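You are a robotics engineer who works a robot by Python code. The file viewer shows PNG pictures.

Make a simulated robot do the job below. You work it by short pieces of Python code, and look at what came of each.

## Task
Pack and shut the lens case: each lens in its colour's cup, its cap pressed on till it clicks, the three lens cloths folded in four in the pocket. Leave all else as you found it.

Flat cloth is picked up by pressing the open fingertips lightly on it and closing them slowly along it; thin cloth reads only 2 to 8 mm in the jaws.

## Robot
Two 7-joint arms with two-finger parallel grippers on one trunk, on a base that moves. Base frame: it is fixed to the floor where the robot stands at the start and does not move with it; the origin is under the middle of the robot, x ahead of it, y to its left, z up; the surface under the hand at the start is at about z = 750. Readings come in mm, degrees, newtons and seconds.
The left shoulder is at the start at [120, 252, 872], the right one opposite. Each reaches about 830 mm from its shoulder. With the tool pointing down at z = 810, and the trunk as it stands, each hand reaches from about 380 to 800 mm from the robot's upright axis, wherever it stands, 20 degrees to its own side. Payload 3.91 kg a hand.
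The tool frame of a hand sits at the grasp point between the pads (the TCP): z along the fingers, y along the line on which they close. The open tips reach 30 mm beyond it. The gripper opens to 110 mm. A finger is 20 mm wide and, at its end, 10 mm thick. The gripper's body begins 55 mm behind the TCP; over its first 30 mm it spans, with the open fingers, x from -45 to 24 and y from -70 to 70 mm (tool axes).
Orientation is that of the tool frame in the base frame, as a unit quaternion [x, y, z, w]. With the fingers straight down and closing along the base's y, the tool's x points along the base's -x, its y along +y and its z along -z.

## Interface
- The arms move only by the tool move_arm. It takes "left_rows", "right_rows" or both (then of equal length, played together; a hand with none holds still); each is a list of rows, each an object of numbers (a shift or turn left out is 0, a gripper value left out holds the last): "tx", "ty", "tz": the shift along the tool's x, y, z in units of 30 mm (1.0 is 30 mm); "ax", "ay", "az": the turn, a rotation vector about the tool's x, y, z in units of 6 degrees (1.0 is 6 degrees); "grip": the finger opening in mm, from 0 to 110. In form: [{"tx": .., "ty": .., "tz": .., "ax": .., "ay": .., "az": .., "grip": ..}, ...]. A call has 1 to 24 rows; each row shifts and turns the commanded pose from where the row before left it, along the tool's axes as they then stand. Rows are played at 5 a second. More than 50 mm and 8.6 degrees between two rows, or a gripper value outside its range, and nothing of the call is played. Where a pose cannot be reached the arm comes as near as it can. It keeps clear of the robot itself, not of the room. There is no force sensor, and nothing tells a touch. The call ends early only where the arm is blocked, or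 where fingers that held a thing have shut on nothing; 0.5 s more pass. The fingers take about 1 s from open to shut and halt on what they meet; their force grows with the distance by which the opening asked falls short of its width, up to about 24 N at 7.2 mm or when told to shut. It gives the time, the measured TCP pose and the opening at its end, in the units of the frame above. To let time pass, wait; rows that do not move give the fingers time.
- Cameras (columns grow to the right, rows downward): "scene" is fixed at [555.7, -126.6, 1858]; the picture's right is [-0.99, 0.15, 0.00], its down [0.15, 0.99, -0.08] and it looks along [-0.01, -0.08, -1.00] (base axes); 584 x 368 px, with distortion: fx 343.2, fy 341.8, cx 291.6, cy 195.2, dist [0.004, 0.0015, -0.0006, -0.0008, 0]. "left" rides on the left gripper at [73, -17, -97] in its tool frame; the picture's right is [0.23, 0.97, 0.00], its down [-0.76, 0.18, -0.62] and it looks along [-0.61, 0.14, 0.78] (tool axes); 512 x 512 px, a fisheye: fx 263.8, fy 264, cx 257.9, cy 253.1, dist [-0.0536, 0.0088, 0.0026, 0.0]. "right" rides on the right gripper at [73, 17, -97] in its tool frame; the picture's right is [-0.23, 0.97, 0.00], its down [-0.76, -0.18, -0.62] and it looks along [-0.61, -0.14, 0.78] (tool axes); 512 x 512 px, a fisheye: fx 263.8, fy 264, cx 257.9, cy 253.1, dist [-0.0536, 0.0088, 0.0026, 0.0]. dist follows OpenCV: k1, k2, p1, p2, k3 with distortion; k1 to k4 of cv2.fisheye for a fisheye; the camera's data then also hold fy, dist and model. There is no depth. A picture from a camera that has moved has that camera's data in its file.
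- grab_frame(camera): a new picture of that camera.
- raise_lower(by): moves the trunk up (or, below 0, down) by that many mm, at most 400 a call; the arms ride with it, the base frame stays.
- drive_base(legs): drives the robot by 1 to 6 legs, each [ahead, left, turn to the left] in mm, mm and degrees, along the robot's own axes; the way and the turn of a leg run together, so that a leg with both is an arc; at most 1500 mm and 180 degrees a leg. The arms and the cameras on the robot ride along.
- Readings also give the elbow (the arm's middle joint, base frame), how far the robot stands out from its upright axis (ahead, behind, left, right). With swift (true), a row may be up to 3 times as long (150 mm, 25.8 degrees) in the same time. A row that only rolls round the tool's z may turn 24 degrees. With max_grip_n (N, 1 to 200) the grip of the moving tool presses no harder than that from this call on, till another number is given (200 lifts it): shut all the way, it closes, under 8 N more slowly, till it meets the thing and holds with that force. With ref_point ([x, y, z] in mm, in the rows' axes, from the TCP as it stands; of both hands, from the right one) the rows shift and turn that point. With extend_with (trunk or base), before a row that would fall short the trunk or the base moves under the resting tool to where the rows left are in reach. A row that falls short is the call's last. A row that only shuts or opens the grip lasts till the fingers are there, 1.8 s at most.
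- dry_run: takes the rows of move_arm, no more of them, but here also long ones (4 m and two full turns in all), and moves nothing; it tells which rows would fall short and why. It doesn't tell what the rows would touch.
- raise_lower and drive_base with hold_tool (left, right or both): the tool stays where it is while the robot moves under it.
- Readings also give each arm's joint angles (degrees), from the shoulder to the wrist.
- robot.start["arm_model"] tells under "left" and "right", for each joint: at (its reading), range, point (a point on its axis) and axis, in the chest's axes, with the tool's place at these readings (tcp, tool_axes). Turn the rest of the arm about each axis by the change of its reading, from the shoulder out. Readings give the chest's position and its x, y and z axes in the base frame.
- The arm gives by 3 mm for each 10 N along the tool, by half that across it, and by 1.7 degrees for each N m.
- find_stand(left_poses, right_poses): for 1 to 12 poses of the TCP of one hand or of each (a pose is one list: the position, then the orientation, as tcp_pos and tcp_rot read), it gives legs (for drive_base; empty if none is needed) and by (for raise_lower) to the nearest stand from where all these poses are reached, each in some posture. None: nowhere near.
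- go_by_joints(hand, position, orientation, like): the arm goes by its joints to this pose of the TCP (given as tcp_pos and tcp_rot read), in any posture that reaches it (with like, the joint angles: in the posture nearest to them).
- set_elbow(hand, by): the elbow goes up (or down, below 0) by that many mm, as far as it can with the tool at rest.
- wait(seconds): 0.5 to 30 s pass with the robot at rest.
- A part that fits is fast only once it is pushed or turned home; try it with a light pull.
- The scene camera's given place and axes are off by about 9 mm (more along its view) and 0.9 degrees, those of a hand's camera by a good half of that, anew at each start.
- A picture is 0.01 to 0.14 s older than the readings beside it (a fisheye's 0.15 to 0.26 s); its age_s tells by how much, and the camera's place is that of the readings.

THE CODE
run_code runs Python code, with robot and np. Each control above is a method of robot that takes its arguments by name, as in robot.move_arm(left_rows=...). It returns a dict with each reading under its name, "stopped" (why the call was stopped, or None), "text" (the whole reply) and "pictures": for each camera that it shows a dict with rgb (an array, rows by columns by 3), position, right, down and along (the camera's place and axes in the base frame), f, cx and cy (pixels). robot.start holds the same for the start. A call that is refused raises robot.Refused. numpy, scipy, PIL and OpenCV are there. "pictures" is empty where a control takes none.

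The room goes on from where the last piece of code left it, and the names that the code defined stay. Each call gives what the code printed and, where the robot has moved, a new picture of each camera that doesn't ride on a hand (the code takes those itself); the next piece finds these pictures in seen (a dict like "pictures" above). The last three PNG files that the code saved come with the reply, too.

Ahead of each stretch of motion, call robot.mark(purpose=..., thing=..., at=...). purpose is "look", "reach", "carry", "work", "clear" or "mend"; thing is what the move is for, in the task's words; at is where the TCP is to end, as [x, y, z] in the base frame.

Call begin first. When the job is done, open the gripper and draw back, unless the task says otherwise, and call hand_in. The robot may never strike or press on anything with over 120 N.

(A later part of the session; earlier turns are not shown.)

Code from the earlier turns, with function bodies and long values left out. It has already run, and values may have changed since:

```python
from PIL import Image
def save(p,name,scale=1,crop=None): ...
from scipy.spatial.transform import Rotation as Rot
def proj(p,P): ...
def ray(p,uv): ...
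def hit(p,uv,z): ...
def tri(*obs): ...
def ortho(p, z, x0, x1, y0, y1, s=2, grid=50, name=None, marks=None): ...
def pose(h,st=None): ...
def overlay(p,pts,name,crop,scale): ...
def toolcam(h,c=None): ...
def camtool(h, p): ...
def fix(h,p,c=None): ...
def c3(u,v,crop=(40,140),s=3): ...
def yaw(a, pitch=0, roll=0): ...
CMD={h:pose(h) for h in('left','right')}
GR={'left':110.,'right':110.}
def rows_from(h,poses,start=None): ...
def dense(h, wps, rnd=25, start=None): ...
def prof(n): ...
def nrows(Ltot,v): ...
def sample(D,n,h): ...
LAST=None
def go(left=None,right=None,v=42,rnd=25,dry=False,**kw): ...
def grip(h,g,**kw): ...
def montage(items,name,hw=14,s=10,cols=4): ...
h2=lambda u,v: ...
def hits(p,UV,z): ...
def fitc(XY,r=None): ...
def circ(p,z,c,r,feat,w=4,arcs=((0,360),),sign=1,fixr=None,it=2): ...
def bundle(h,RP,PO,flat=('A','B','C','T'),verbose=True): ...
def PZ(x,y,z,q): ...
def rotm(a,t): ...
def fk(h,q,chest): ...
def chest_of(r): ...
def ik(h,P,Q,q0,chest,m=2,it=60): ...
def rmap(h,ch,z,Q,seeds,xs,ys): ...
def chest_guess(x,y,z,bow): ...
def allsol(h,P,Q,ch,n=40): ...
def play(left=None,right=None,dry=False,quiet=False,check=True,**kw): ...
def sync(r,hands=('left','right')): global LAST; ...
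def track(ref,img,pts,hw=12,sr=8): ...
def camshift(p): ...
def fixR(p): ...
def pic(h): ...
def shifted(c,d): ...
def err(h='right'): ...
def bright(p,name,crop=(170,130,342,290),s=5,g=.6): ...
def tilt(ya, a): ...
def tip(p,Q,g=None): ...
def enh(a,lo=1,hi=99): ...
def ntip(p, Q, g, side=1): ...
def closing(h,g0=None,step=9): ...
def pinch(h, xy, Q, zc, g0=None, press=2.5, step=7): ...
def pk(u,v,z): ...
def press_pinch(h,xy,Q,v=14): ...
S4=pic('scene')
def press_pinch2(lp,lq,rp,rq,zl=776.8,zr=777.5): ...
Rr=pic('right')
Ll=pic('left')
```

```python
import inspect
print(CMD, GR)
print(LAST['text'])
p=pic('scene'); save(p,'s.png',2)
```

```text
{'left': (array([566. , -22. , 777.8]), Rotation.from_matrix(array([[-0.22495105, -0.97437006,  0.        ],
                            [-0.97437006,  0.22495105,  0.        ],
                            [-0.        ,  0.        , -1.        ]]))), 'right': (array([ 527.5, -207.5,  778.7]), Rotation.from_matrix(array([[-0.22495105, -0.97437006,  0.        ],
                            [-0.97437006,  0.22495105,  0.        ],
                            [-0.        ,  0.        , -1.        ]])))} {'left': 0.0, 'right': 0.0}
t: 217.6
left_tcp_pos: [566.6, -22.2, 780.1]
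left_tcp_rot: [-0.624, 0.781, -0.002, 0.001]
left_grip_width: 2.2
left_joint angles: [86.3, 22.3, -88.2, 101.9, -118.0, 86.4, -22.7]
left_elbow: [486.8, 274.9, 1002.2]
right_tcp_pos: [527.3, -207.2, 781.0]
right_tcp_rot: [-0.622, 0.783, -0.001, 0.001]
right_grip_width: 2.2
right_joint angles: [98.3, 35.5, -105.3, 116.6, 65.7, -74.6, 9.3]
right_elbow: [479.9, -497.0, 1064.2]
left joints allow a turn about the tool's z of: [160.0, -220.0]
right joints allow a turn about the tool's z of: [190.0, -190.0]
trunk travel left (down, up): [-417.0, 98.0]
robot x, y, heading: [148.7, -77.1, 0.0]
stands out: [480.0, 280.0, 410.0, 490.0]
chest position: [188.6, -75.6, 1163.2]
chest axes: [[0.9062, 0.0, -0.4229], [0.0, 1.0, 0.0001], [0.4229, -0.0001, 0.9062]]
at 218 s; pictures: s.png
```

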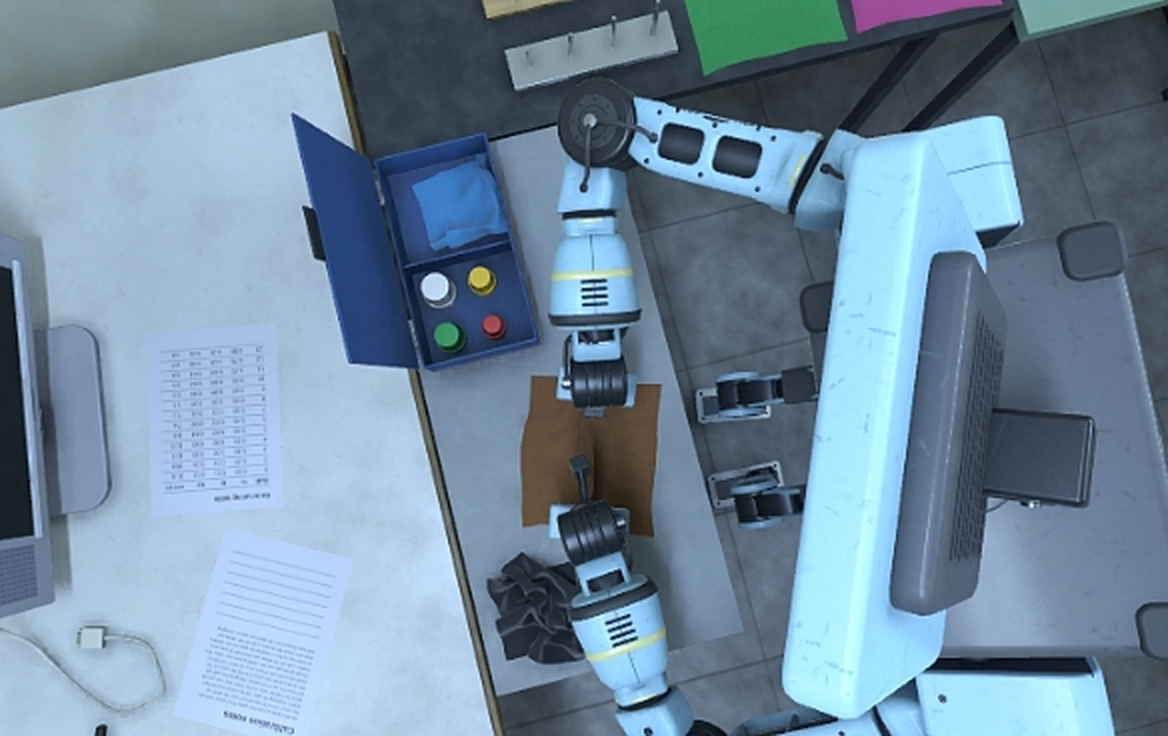

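```python
def pair(c,ya,z,half=94.5,Q=None):
    d=np.array([np.cos(np.radians(ya)),np.sin(np.radians(ya)),0]); c=np.array([c[0],c[1],z],float)
    return c+half*d,c-half*d
robot.mark(purpose='work',thing='brown lens cloth: first fold, lift by its midline',at=[659,-219,928])
L=[];R=[]
for c,ya,z in [((547,-114.6),78.3,800),((556,-116),80,850),((590,-120),86,905),((652,-125),94,928)]:
    l,r=pair(c,ya,z); L.append((l,yaw(ya-1.3 if z<860 else ya),None)); R.append((r,yaw(ya-1.3 if z<860 else ya),None))
r=go(left=L,right=R,v=26,rnd=20)
print(LAST['left_grip_width'],LAST['right_grip_width'])
save(pic('left'),'l.png',2); save(pic('right'),'r.png',2)
```

```text
left t=220.2 [645.8 -30.  927.7] err [ 0.4  0.7 -0.3] [-0.2 -0.   0.2] grip 2.2 J [99.7, 17.7, -76.4, 92.4, -104.3, 99.1, -14.1]
right t=220.2 [ 659.  -219.3  929.6] err [ 0.4 -0.   1.6] [-0.   0.2 -0.3] grip 2.2 J [113.8, 33.0, -94.4, 97.7, 88.5, -85.2, -28.9]
2.2 2.2
at 221 s; pictures: scene, l.png, r.png
```

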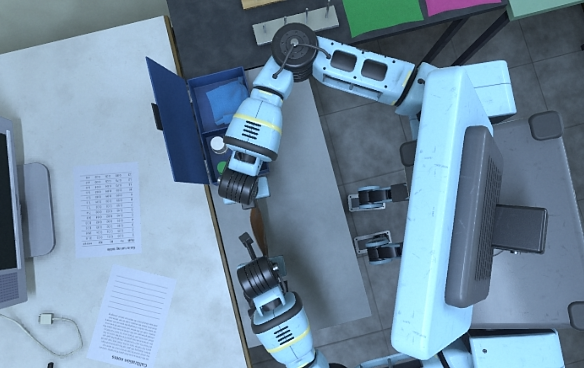

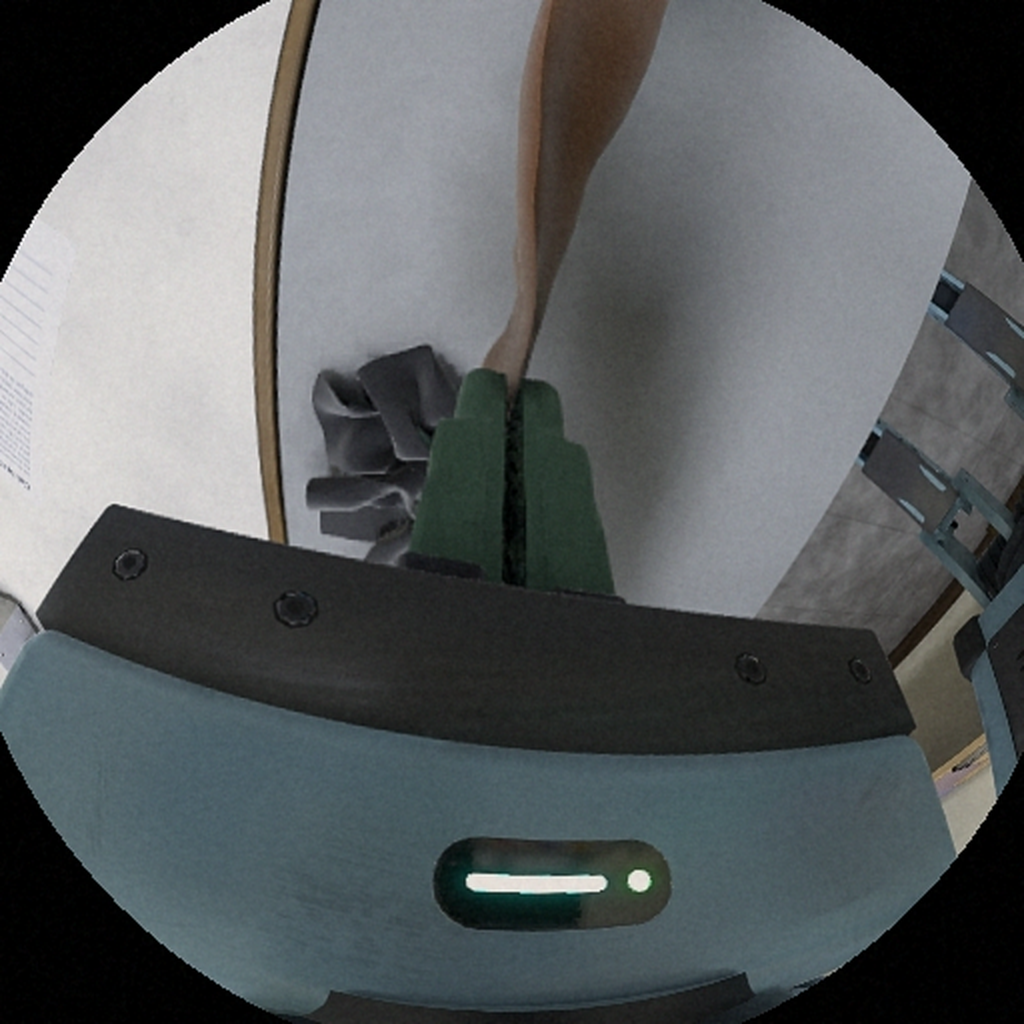

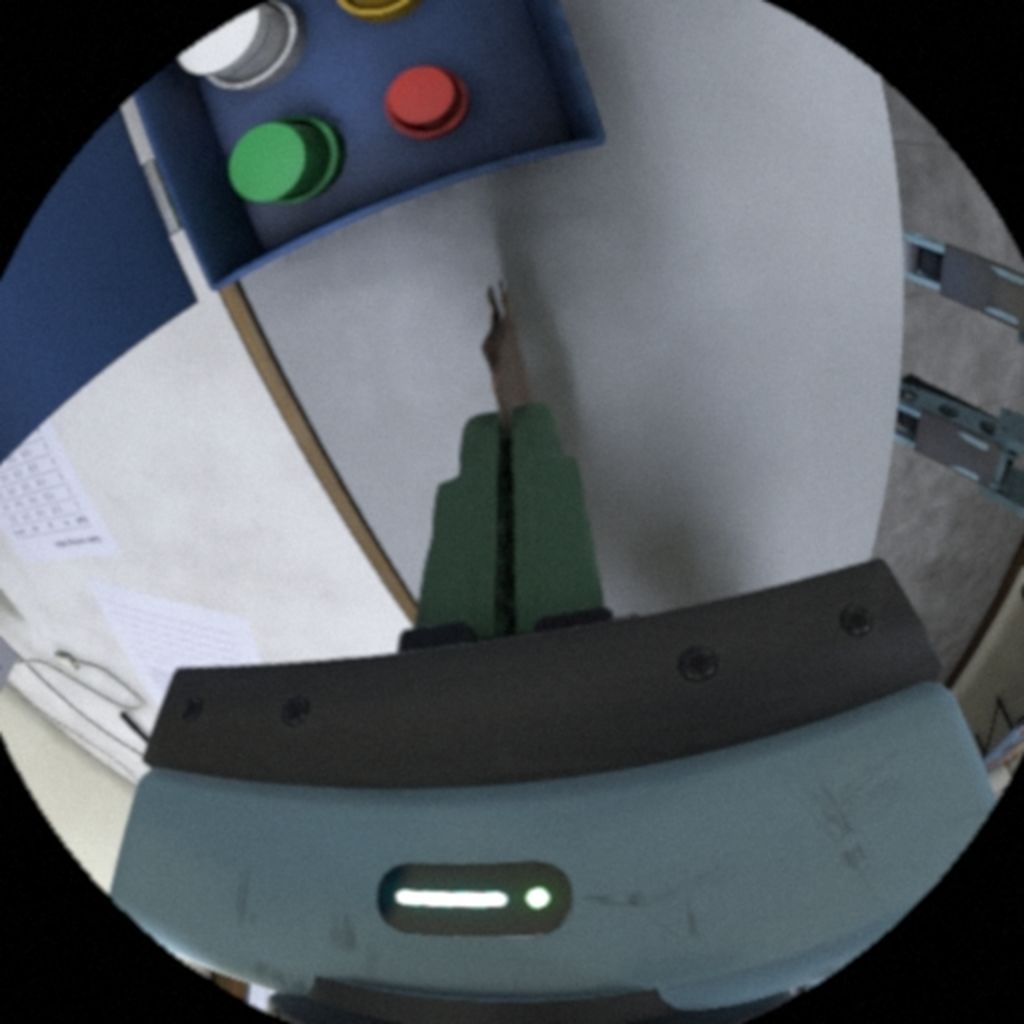

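```python
def laypath(c0,ya,prof,half=94.5,yaL=None,yaR=None,sgn=1):
    # prof: (distance drawn toward tool +y, tip z, tilt)
    n=np.array([-np.sin(np.radians(ya)),np.cos(np.radians(ya))])
    L=[];R=[]
    for d,z,a in prof:
        l,r=pair(np.array(c0)+d*n,ya,z,half)
        L.append(tip(l,tilt(ya,a))); R.append(tip(r,tilt(ya,a)))
    return L,R
L,R=laypath((652,-125),94,[(4,870,0),(22,842,-4),(60,804,-11),(103,775,-17),(142,761,-20)])
print(R[-1][0])
robot.mark(purpose='work',thing='brown lens cloth: first fold, lay it down doubled',at=[float(x) for x in R[-1][0]])
r=go(left=L,right=R,v=22,rnd=20)
save(pic('left'),'l.png',2); save(pic('right'),'r.png',2)
p=pic('scene'); ortho(p,752,400,800,-350,100,2,50,'o.png');
```

```text
[ 506.70228165 -229.8909656   789.19077862]
left t=224.2 [494.  -41.1 788.9] err [ 0.5  0.3 -0.3] [ 0.1 -0.   0.1] grip 2.2 J [82.9, 19.3, -97.7, 121.3, -144.4, 97.0, 16.7]
right t=224.2 [ 506.4 -229.3  791.6] err [-0.3  0.6  2.4] [-0.2  0.1 -0.1] grip 2.2 J [95.8, 41.8, -110.7, 132.4, 35.8, -78.7, 7.9]
at 224 s; pictures: scene, l.png, r.png, o.png
```

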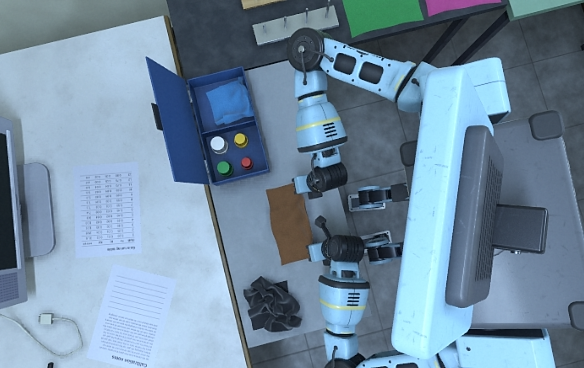

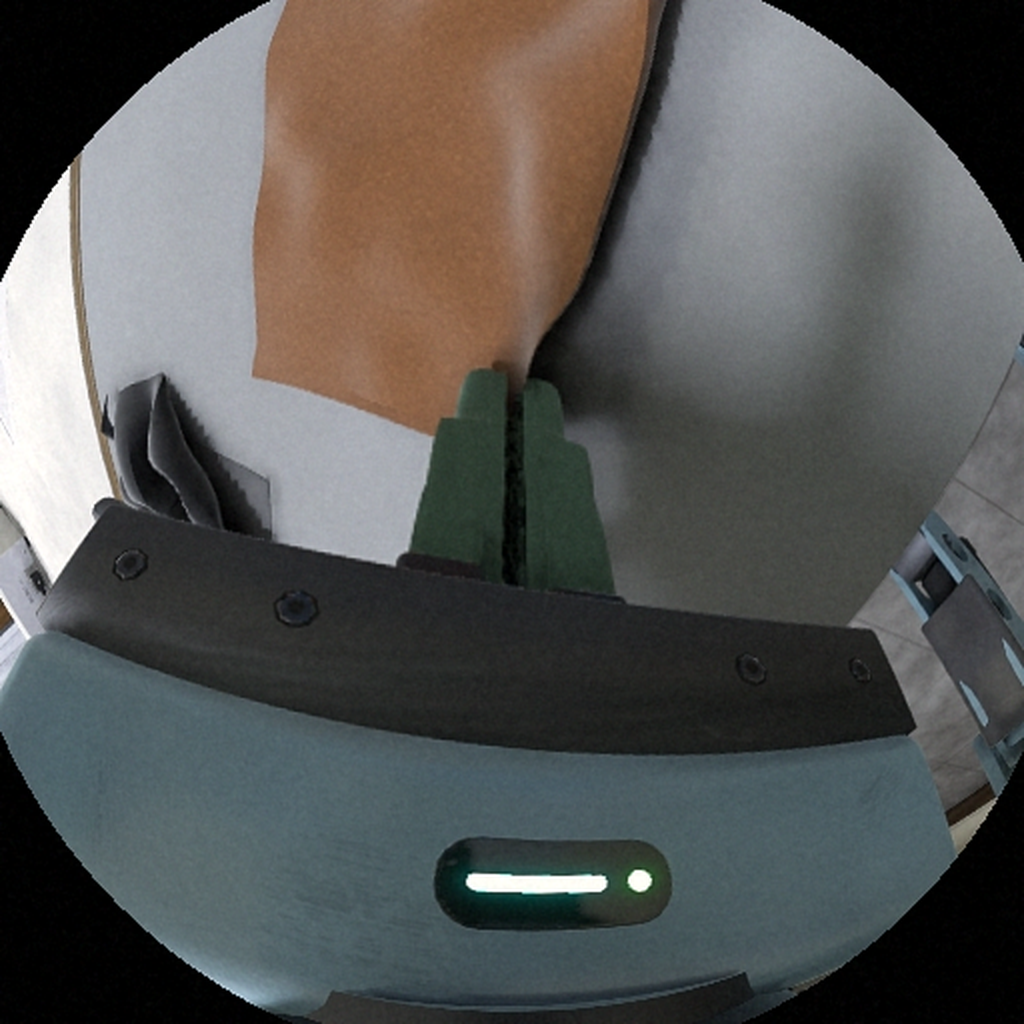

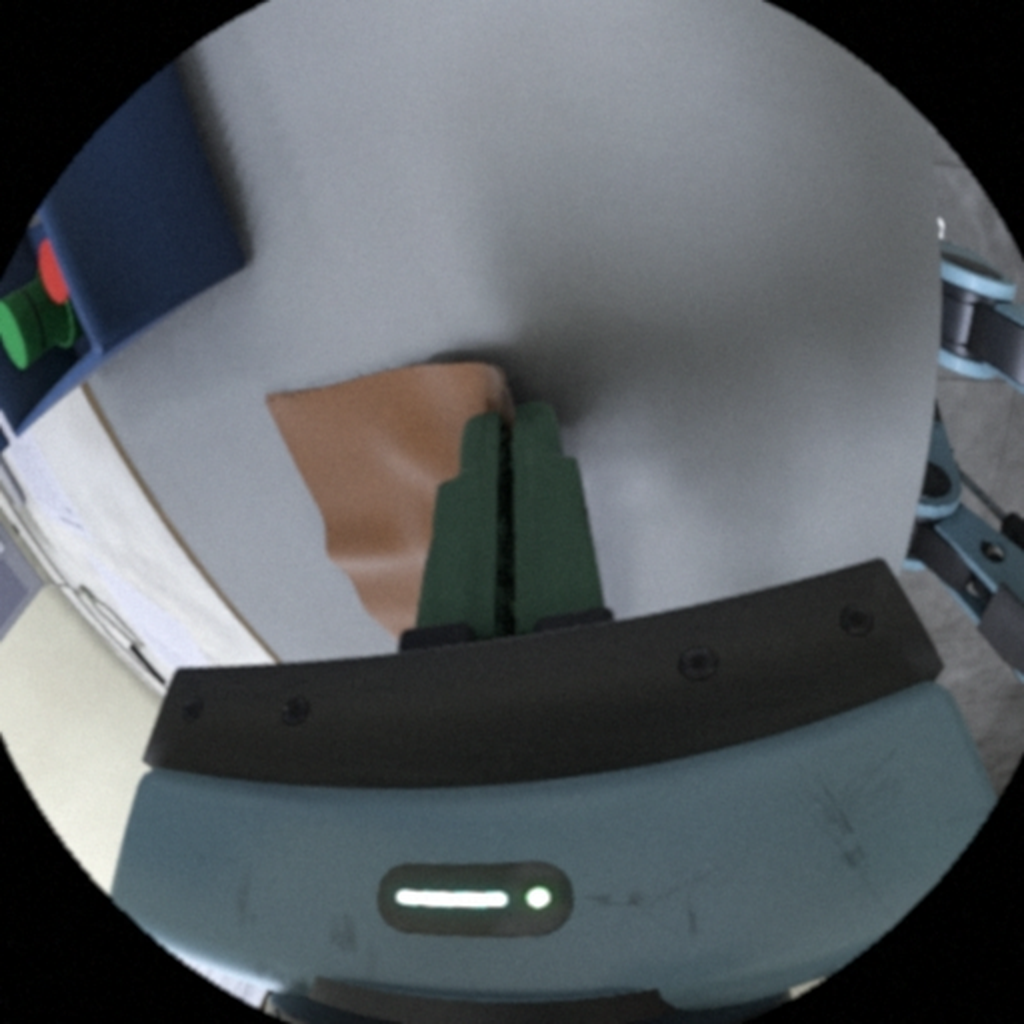

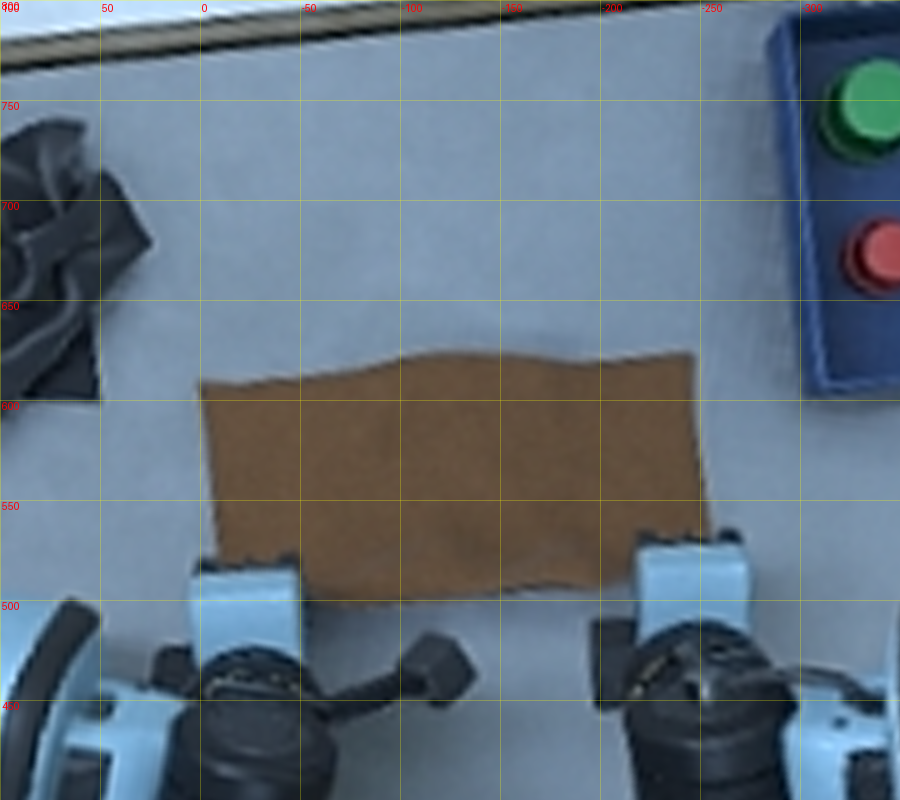

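```python
QL2=yaw(184,7); QR2=yaw(4,7)
n=np.array([-np.sin(np.radians(94)),np.cos(np.radians(94)),0])
tl=CMD['left'][0]+CMD['left'][1].apply([0,0,30.]); tr=CMD['right'][0]+CMD['right'][1].apply([0,0,30.])
print(tl,tr)
Lw=[tip(tl+n*16+[0,0,6],tilt(94,-20),30),tip(tl+n*20+[0,0,35],tilt(96,-14),34),tip([540,-40,835],yaw(135,3),44),tip([615,-85,840],yaw(178,7),46),tip([622,-131,825],QL2,46)]
Rw=[tip(tr+n*16+[0,0,6],tilt(94,-20),30),tip(tr+n*20+[0,0,35],tilt(92,-14),34),tip([495,-225,835],yaw(50,3),44),tip([500,-175,840],yaw(10,7),46),tip([510,-127,825],QR2,46)]
print(go(left=Lw,right=Rw,dry=True))
print(go(left=Lw+[tip([603,-132,750],QL2)],right=Rw+[tip([524,-126,750],QR2)],dry=True))
```

```text
[503.75391809 -40.63561652 761.        ] [ 516.93789163 -229.17522202  761.        ]
every row is in reach
{'stopped': None, 'text': 'every row is in reach', 'every row is in reach': '', 'pictures': {}}
every row is in reach
{'stopped': None, 'text': 'every row is in reach', 'every row is in reach': '', 'pictures': {}}
at 224 s; pictures: scene
```

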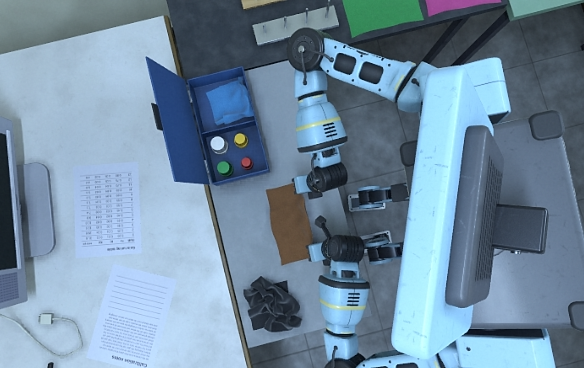

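```python
for pit in (7,3,0):
  for sep in (100,90,80,70,60,45):
    a=yaw(184,pit); b=yaw(4,pit)
    Ds={'left':dense('left',Lw+[tip([563+sep/2,-128,752],a)]),'right':dense('right',Rw+[tip([563-sep/2,-128,752],b)])}
    t=robot.dry_run(left_rows=rows_from('left',sample(Ds['left'],20,'left')),right_rows=rows_from('right',sample(Ds['right'],20,'right')))['text']
    print(pit,sep,t[:200])
```

```text
7 100 every row is in reach
7 90 every row is in reach
7 80 every row is in reach
7 70 every row is in reach
7 60 every row is in reach
7 45 every row is in reach
3 100 every row is in reach
3 90 every row is in reach
3 80 every row is in reach
3 70 every row is in reach
3 60 every row is in reach
3 45 every row is in reach
0 100 every row is in reach
0 90 every row is in reach
0 80 every row is in reach
0 70 every row is in reach
0 60 left hand would fall short: row 19 (row 19: the arm would meet the other arm; short by 8.0 mm and 1.0 degrees; another posture of the arm reaches the last pose; with extend_with the robot looks for a 
0 45 left hand would fall short: row 19 (row 19: the arm would meet the other arm; short by 18.0 mm and 1.0 degrees; another posture of the arm reaches the last pose; with extend_with the robot looks for a
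at 224 s; pictures: scene
```

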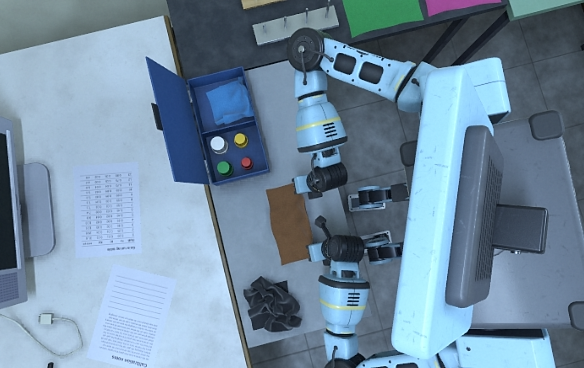

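```python
QL2=yaw(184,5); QR2=yaw(4,5)
robot.mark(purpose='clear',thing='brown lens cloth: let go after the first fold',at=[float(x) for x in Rw[1][0]])
play(left=[(CMD['left'][0],CMD['left'][1],30)],right=[(CMD['right'][0],CMD['right'][1],30)],quiet=True)
Lw=[tip(tl+n*16+[0,0,6],tilt(94,-20),30),tip(tl+n*20+[0,0,35],tilt(96,-14),34),tip([540,-35,830],yaw(135,3),46),tip([615,-85,835],yaw(178,5),46),tip([618,-131,815],QL2,46)]
Rw=[tip(tr+n*16+[0,0,6],tilt(94,-20),30),tip(tr+n*20+[0,0,35],tilt(92,-14),34),tip([495,-228,830],yaw(50,3),46),tip([500,-175,835],yaw(10,5),46),tip([512,-127,815],QR2,46)]
robot.mark(purpose='reach',thing='brown lens cloth: middle of the strip, for the second fold',at=[520,-126,782])
r=go(left=Lw,right=Rw,v=42,rnd=16)
pl=pic('left'); pr=pic('right'); save(pl,'l.png',2); save(pr,'r.png',2)
a=ortho(pl,752,470,670,-290,30,2,25,'o1.png'); b=ortho(pr,752,470,670,-290,30,2,25,'o2.png')
Image.fromarray(np.vstack([np.array(Image.open('o1.png')),np.array(Image.open('o2.png'))])).save('o.png')
```

```text
left t=228.9 [ 620.4 -130.2  844.2] err [-0.2  0.6 -0.7] [ 0.1 -0.1  0.1] grip 46.2 J [89.8, 0.9, -76.7, 76.0, -112.8, 96.6, 75.5]
right t=228.9 [ 509.4 -127.1  847. ] err [0.  0.1 2.1] [ 0.1 -0.  -0.1] grip 46.0 J [92.6, 24.3, -90.0, 121.0, 62.7, -92.7, 92.1]
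at 229 s; pictures: scene, o1.png, o2.png, o.png
```

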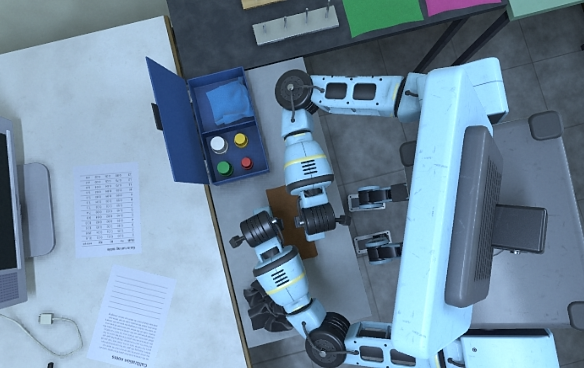

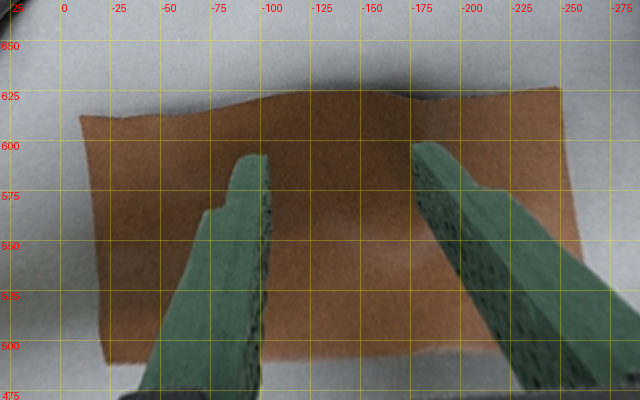

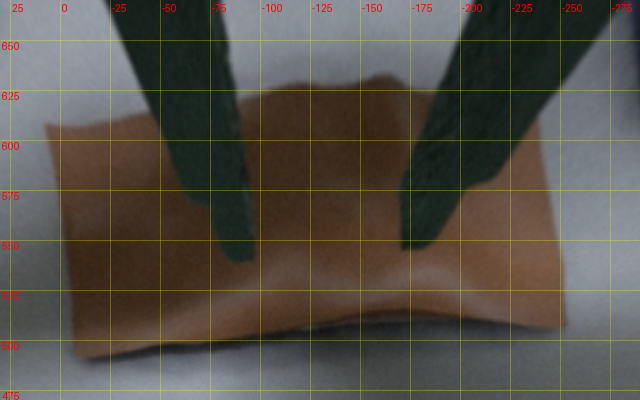

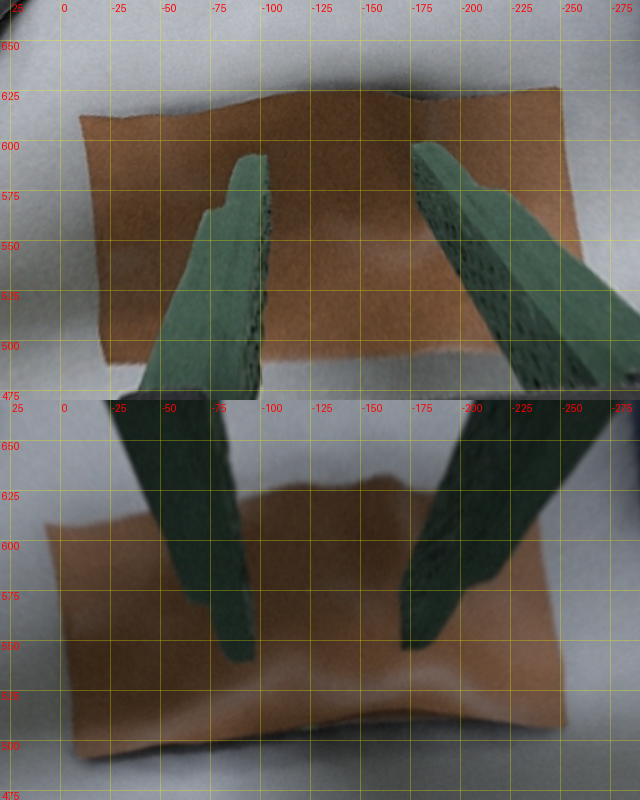

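```python
bright(pl,'l.png',(0,100,512,400),2.5,0.7); bright(pr,'r.png',(0,100,512,400),2.5,0.7)
```

```text
at 229 s; pictures: l.png, r.png
```

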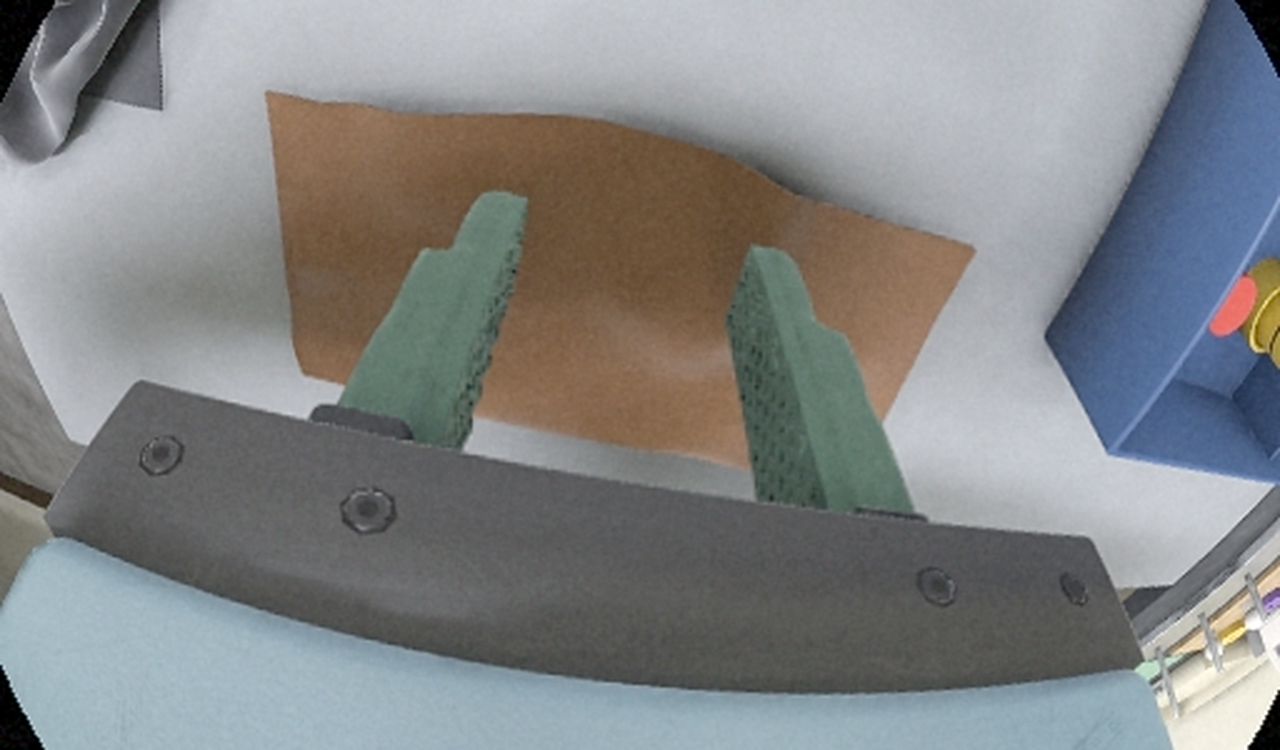

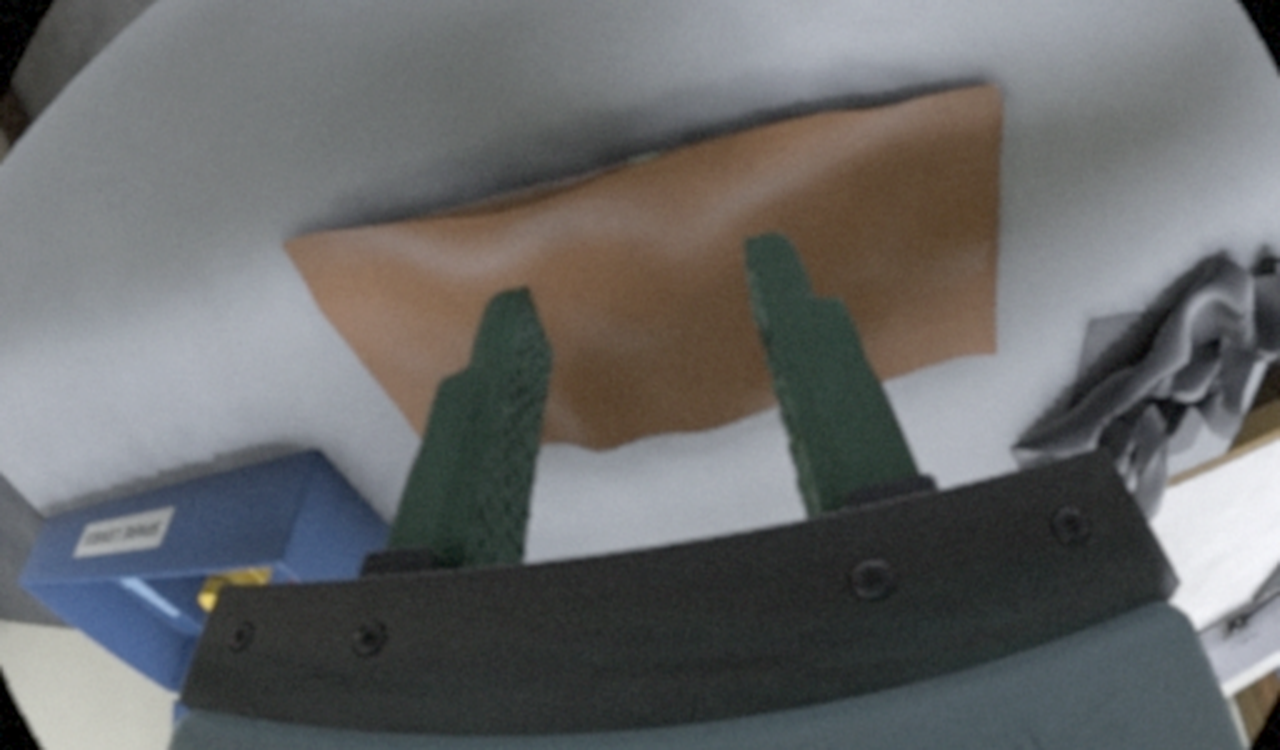

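```python
QL2=yaw(185,6); QR2=yaw(5,6)
lp=tip([603,-132.3,750],QL2)[0][:2]; rp=tip([520,-127.7,750],QR2)[0][:2]; print(lp,rp)
robot.mark(purpose='reach',thing='brown lens cloth: pinch the middle of the strip',at=[float(rp[0]),float(rp[1]),781])
r=press_pinch2(lp,QL2,rp,QR2,zl=777.8,zr=778.5)
pl=pic('left'); pr=pic('right'); save(pl,'l.png',2); save(pr,'r.png',2)
```

```text
[ 606.12392103 -132.02669232] [ 516.87607897 -127.97330768]
left t=230.5 [ 606.1 -131.2  781.1] err [-0.   0.8  3.3] [ 0.1 -0.3  0.2] grip 46.2 J [84.4, 0.5, -80.2, 72.8, -116.3, 90.7, 75.0]
right t=230.5 [ 516.5 -127.4  782.8] err [-0.4  0.6  4.3] [0.1 0.  0.1] grip 45.8 J [87.8, 24.1, -95.4, 114.6, 54.6, -85.6, 88.2]
left t=238.2 [ 606.7 -131.7  781.1] err [0.6 0.3 2.1] [-0.1  0.1  0.2] grip 8.6 J [84.5, 0.4, -80.0, 72.5, -115.9, 90.7, 74.7]
right t=238.2 [ 516.2 -127.7  783.1] err [-0.7  0.3  2.4] [-0.  0.  0.] grip 2.0 J [87.8, 24.1, -95.3, 114.8, 54.4, -85.9, 88.3]
at 238 s; pictures: scene, l.png, r.png
```

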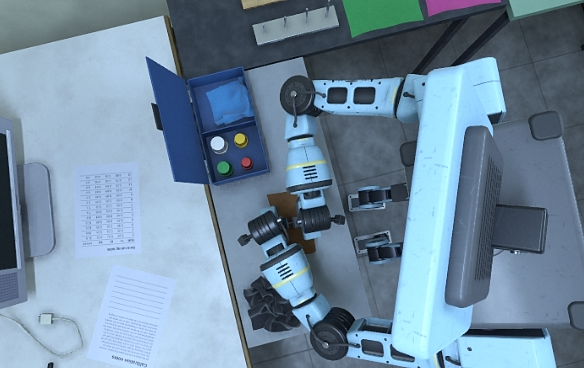

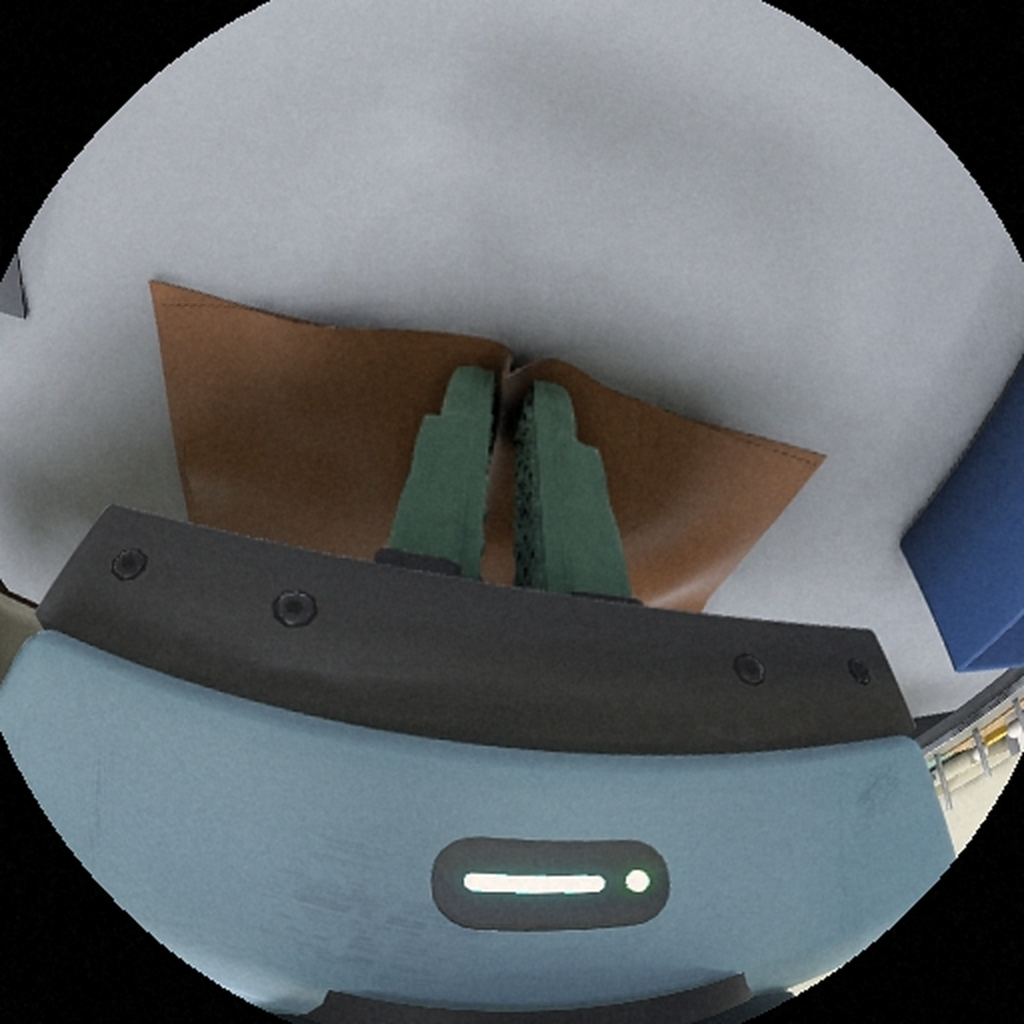

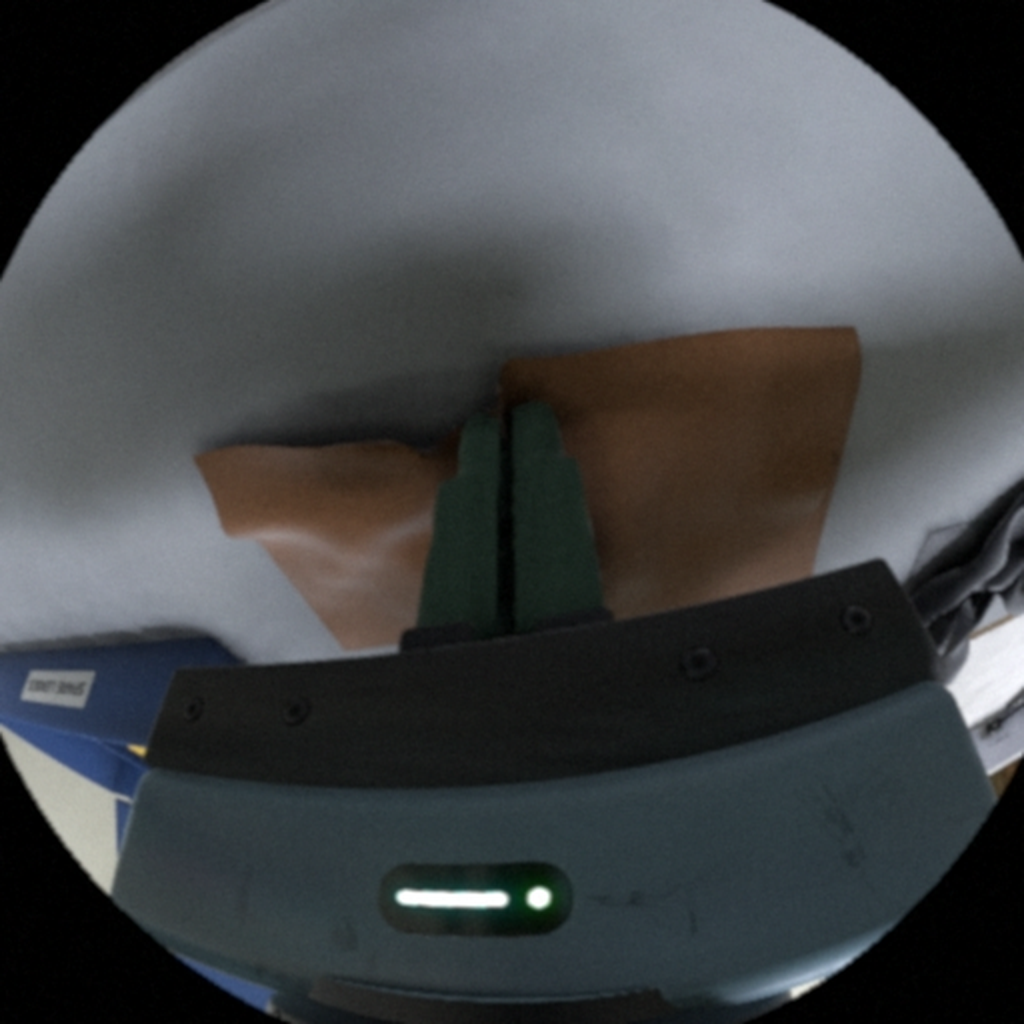

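```python
def lean(Q,ya,a):
    # body leans to the left of direction ya by a degrees
    ax=np.array([np.cos(np.radians(ya)),np.sin(np.radians(ya)),0])
    return Rot.from_rotvec(-np.radians(a)*ax)*Q
tl=np.array([603,-132.3,0]); tr=np.array([520,-127.7,0]); d=np.array([np.cos(np.radians(5)),np.sin(np.radians(5)),0]); n=np.array([-d[1],d[0],0])
robot.mark(purpose='work',thing='brown lens cloth: second fold, lift by its midline',at=[521,-180,928])
L=[tip(tl+d*e+n*s+[0,0,z],QL2) for e,s,z in [(0,0,775),(1,-5,825),(1.5,-25,880),(1.5,-52,898)]]
R=[tip(tr-d*e+n*s+[0,0,z-1],QR2) for e,s,z in [(0,0,775),(1,-5,825),(1.5,-25,880),(1.5,-52,898)]]
r=go(left=L,right=R,v=24,rnd=20)
pl=pic('left'); pr=pic('right'); save(pl,'l.png',2); save(pr,'r.png',2)
```

```text
left t=240.5 [ 612.6 -183.   926.5] err [ 0.4  0.7 -1.3] [0.1 0.3 0. ] grip 2.0 J [99.3, -7.7, -75.2, 70.3, -104.5, 101.3, 80.3]
right t=240.5 [ 519.9 -179.9  928.8] err [-0.  0.  2.] [-0.2  0.   0. ] grip 2.0 J [100.0, 33.8, -81.7, 129.2, 74.0, -97.7, 88.1]
at 241 s; pictures: scene, l.png, r.png
```

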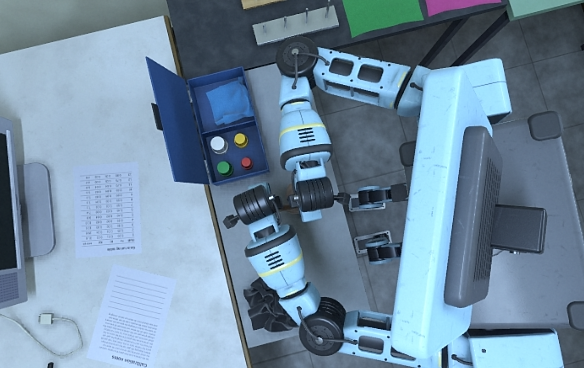

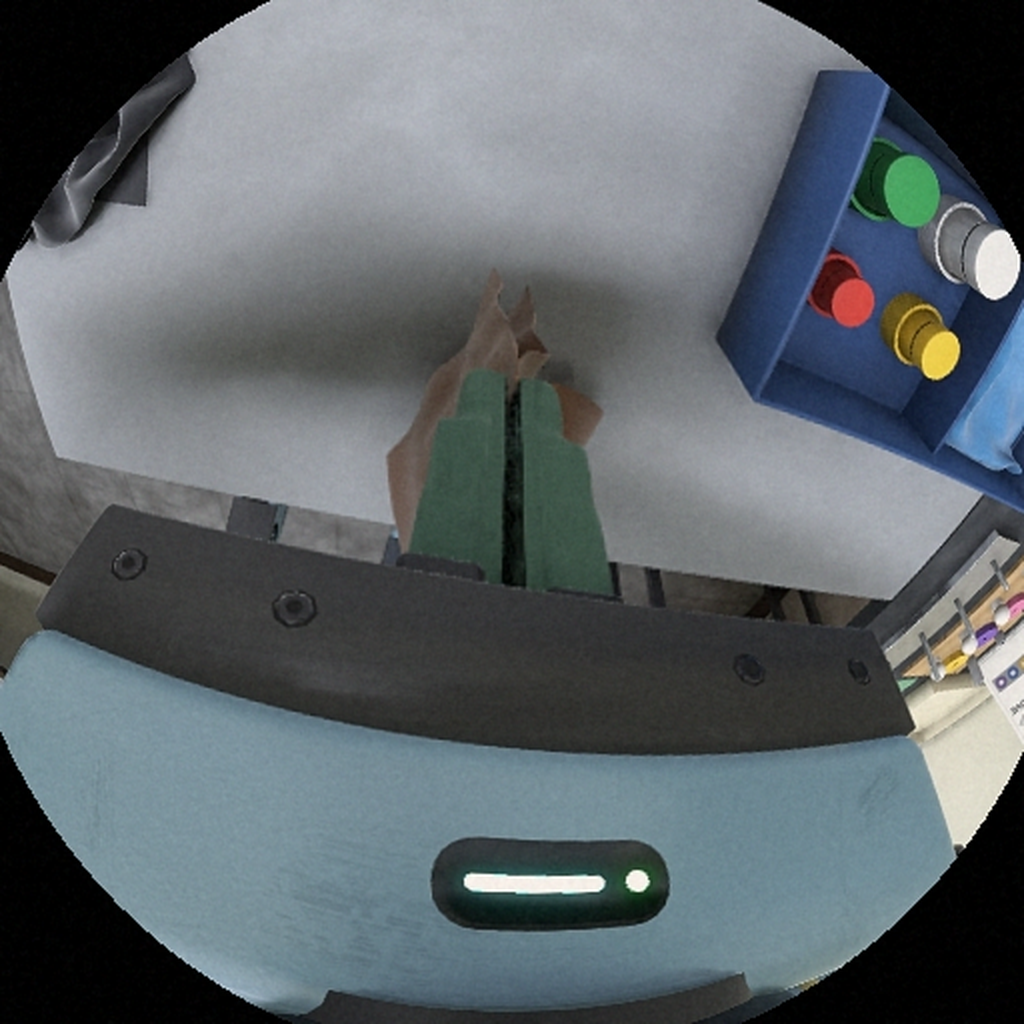

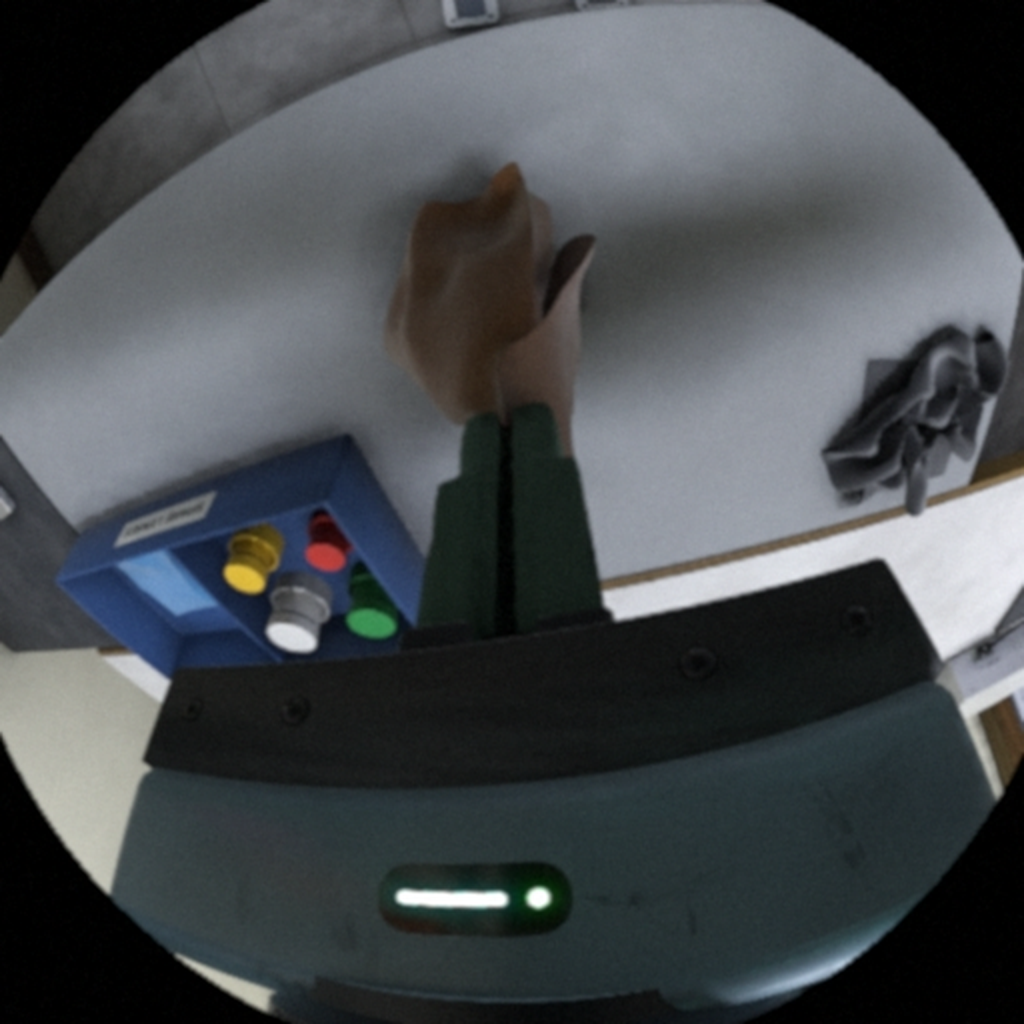

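```python
bright(pl,'l.png',(180,120,330,300),6,0.6); bright(pr,'r.png',(180,60,330,240),6,0.6)
ps=pic('scene'); save(ps,'s.png',6,(240,150,360,250))
```

```text
at 241 s; pictures: l.png, r.png, s.png
```

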